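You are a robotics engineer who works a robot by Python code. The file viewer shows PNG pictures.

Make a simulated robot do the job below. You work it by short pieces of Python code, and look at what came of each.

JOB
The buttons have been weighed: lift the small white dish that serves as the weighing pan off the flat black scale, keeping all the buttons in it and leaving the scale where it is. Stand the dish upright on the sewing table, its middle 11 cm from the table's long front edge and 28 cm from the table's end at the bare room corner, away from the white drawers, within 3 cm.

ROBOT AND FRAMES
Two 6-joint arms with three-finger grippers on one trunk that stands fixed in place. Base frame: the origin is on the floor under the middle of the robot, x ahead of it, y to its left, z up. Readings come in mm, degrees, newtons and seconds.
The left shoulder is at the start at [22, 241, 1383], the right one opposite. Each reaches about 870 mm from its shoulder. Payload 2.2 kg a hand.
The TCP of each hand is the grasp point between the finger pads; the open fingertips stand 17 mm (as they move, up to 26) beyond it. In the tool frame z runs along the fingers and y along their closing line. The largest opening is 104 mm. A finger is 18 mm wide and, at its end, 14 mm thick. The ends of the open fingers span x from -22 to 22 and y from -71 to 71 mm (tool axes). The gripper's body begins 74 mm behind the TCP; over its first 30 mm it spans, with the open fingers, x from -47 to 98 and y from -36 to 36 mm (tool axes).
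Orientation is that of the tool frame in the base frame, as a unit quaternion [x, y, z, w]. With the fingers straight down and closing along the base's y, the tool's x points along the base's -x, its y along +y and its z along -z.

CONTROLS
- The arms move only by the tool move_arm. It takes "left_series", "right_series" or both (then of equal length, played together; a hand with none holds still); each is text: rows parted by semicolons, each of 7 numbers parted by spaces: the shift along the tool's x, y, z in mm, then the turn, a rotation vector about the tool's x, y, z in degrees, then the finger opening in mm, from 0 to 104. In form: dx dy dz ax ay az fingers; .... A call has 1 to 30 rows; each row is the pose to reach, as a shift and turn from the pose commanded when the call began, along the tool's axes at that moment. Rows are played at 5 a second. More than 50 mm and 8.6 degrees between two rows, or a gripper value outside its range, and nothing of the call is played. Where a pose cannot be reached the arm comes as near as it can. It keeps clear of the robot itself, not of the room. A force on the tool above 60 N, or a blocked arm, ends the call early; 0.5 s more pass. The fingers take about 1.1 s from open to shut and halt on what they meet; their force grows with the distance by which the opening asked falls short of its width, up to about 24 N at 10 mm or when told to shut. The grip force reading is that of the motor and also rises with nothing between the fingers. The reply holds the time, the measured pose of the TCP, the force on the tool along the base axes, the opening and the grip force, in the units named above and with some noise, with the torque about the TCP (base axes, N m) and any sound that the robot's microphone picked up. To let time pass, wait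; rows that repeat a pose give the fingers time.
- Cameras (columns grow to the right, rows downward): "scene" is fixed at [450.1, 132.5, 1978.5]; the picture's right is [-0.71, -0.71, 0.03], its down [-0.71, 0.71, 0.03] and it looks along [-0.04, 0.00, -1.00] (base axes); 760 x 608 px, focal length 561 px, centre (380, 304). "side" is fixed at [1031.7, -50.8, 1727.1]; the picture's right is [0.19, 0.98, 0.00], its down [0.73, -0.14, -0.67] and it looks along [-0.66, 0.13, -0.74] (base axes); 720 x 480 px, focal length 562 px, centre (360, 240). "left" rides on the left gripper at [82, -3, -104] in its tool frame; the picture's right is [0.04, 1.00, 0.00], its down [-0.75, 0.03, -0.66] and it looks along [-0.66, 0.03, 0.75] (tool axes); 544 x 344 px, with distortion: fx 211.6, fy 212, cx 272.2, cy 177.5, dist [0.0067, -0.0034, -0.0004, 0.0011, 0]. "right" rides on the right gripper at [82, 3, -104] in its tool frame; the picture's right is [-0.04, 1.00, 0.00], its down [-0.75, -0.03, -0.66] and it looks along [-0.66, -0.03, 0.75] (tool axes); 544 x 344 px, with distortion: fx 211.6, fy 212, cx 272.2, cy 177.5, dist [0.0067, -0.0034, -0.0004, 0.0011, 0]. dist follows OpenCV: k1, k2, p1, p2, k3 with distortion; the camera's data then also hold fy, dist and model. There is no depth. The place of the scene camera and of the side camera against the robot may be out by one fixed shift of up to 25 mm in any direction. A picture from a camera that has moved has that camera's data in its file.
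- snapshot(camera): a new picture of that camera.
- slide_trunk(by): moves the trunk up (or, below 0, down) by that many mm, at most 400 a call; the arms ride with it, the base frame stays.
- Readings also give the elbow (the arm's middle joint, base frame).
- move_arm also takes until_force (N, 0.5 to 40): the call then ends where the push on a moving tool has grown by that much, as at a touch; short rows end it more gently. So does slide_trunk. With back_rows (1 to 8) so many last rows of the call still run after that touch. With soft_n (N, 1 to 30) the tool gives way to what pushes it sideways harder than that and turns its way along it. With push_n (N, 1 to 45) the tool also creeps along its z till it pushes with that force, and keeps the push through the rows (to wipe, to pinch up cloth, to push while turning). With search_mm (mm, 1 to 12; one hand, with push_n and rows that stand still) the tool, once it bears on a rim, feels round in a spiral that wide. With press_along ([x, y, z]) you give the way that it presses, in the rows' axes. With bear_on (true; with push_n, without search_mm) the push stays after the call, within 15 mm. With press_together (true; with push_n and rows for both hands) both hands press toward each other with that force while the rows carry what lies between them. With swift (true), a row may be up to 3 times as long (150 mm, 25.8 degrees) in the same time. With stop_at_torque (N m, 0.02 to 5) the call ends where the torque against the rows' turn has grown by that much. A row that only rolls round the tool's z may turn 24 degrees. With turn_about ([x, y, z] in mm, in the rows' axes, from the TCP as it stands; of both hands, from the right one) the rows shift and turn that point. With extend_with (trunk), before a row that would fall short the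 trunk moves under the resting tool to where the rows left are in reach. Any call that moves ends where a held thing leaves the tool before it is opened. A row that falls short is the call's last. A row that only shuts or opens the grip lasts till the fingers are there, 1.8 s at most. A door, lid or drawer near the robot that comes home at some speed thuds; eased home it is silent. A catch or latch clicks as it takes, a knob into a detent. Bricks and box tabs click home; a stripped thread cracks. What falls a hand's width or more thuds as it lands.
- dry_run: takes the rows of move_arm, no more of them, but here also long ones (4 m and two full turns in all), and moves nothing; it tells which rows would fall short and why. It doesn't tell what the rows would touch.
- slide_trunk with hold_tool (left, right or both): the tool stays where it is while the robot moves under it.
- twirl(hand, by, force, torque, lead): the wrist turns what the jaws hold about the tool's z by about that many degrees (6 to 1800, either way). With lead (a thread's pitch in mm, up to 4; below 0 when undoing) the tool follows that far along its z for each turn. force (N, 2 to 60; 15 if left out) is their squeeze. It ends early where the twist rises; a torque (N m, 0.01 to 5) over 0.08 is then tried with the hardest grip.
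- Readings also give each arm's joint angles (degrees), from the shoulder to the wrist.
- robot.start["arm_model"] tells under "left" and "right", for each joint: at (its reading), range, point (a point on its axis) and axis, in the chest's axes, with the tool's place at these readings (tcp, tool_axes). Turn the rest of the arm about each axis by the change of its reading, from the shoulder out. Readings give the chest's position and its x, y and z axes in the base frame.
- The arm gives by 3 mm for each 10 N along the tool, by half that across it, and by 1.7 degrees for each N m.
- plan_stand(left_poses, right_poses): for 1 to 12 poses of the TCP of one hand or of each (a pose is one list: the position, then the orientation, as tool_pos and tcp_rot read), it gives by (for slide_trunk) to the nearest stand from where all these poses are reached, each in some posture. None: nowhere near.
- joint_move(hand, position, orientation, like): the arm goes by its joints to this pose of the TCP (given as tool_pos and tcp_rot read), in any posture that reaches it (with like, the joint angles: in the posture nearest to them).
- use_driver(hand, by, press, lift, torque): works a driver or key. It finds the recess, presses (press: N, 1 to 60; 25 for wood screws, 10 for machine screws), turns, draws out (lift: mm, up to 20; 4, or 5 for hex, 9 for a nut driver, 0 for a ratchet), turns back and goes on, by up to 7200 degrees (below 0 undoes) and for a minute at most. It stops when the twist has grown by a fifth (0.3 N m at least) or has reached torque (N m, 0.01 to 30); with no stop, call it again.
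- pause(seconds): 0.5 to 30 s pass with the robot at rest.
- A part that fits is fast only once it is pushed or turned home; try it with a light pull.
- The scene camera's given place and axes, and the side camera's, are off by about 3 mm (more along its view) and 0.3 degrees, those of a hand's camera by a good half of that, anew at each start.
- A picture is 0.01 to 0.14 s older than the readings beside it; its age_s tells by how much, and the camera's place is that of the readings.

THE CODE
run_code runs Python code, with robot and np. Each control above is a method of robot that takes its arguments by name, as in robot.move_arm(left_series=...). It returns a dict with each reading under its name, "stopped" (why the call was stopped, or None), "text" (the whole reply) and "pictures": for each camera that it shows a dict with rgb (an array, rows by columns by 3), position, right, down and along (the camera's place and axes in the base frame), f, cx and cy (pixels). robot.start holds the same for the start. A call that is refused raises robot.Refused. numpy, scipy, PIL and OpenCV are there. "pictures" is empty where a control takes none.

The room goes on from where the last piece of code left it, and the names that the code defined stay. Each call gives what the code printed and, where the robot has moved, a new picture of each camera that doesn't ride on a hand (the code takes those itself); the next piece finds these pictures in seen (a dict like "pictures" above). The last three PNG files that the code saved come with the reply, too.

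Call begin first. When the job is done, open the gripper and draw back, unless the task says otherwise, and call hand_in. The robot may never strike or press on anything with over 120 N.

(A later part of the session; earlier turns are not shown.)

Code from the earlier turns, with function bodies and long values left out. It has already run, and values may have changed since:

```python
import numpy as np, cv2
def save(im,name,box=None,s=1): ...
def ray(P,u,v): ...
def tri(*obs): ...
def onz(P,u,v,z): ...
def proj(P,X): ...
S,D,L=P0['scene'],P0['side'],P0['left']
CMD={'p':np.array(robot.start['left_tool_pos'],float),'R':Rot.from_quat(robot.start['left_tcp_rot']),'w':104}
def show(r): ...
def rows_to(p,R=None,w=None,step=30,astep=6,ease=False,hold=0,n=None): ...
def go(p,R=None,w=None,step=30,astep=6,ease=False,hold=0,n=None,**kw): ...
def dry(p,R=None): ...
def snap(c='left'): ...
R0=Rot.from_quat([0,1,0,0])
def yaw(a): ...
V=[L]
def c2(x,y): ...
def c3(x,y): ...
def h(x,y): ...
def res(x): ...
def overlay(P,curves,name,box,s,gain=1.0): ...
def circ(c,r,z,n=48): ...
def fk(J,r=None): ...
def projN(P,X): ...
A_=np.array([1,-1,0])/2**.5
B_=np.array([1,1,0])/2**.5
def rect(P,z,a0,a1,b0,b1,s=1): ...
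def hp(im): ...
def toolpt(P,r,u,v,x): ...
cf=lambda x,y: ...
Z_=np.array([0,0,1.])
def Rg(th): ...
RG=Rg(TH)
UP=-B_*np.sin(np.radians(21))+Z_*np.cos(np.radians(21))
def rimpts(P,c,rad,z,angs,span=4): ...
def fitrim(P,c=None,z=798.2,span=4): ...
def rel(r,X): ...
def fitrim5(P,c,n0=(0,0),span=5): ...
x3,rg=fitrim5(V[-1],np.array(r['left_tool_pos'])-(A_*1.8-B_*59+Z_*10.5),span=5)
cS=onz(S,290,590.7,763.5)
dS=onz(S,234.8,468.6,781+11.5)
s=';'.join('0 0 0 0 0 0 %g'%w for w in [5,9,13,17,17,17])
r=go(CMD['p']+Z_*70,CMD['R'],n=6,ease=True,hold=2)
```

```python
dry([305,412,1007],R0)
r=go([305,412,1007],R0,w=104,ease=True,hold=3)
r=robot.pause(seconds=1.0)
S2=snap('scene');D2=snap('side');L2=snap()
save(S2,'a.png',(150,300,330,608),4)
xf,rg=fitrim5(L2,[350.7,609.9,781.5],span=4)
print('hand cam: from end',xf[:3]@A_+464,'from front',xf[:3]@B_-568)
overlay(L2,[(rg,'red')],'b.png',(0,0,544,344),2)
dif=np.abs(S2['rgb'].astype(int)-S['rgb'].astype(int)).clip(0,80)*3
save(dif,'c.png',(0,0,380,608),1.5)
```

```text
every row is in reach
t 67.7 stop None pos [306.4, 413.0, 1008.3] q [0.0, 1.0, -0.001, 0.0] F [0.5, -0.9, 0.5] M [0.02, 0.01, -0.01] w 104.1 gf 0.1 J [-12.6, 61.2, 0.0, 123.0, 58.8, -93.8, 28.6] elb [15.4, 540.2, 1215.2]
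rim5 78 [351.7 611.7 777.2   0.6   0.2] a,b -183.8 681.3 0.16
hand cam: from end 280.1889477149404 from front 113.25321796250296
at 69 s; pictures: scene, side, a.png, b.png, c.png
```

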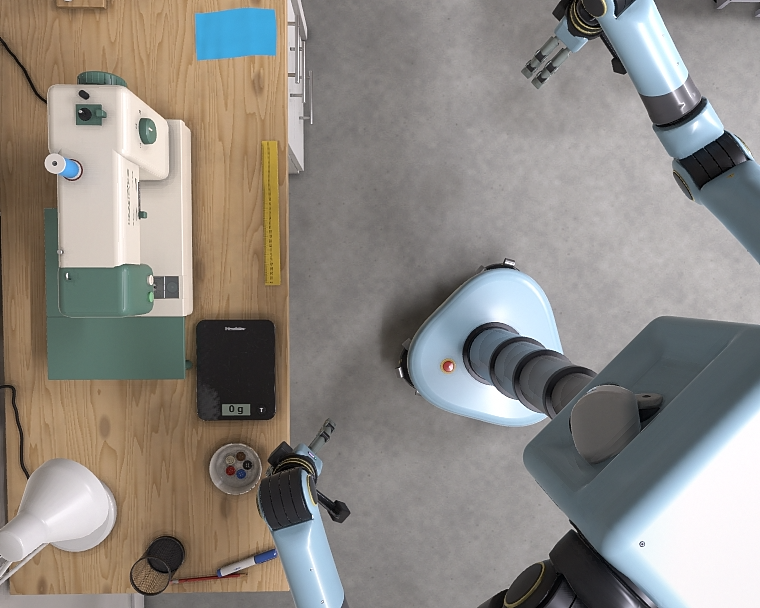

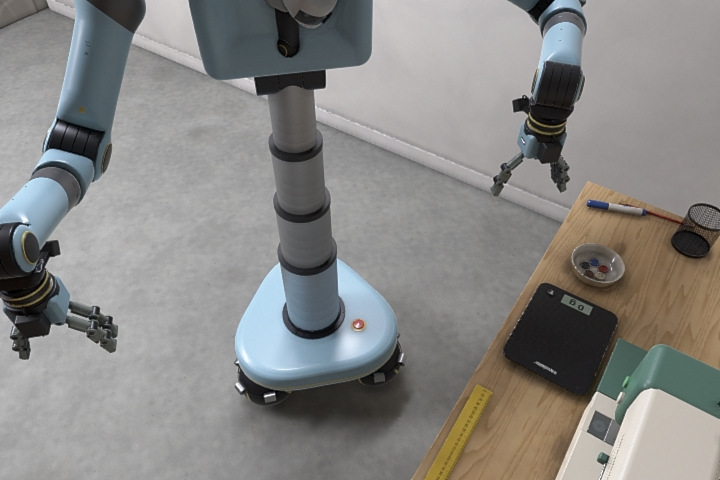

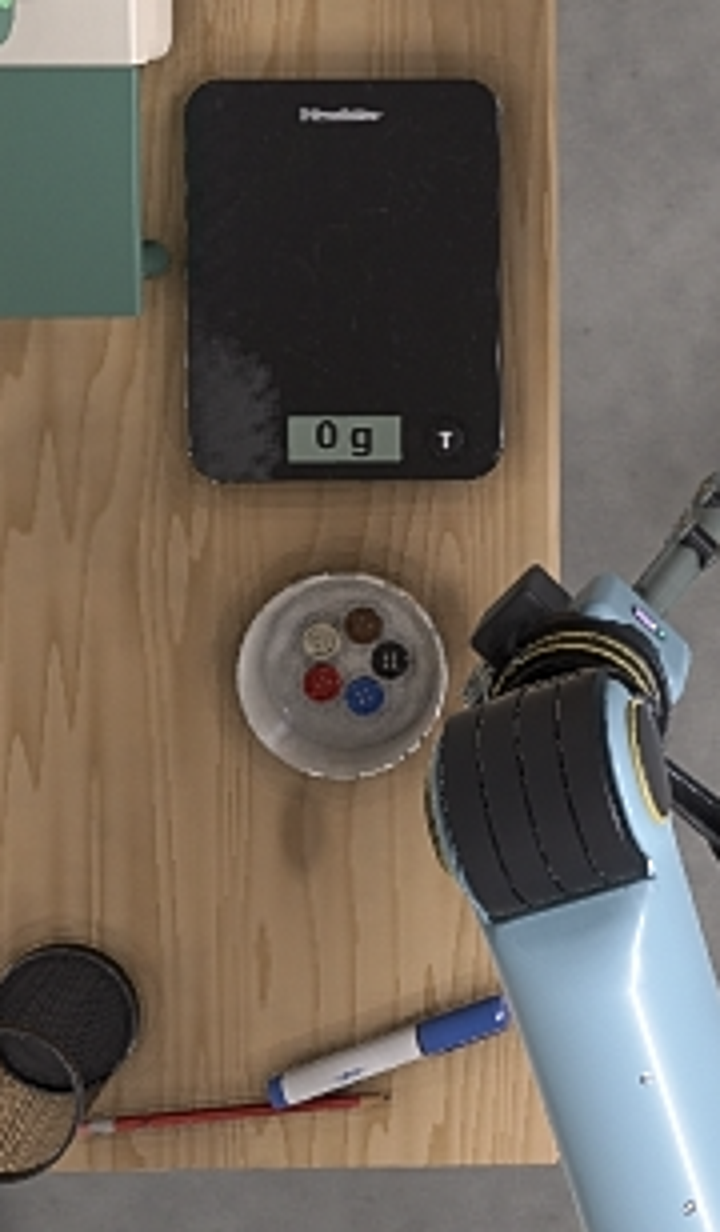

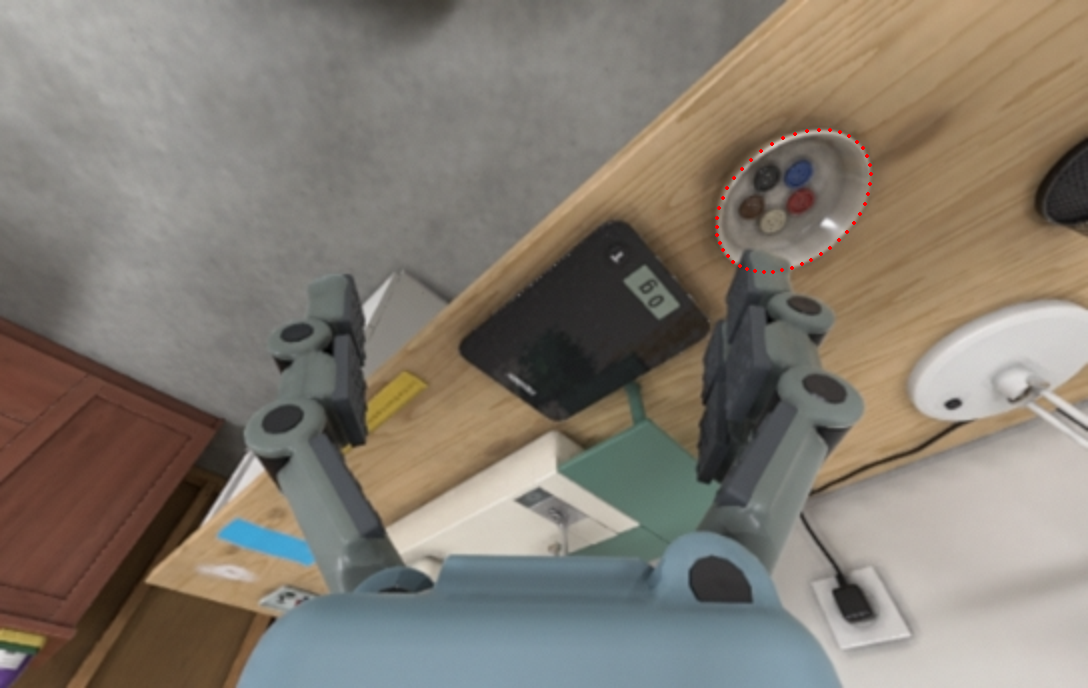

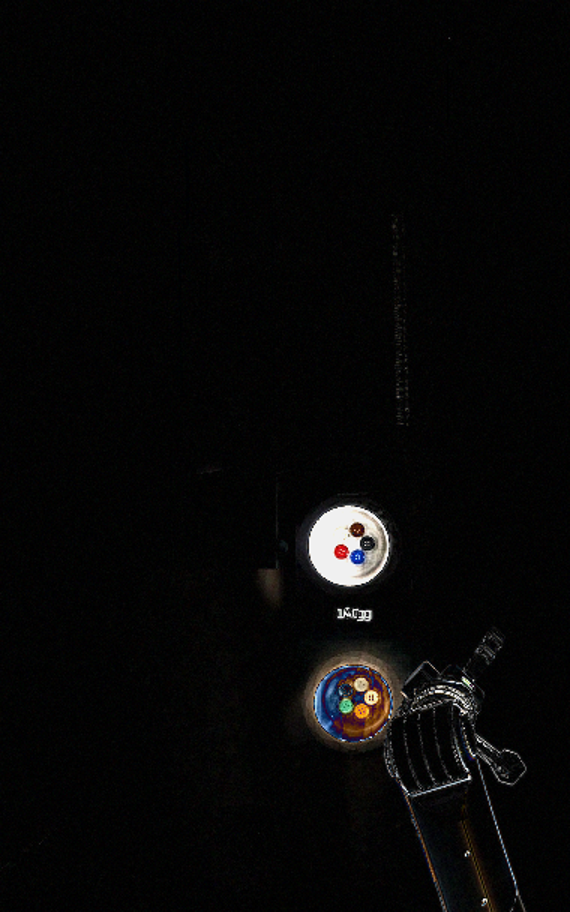

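Request:
hand_in()

```text
Handed in.
```

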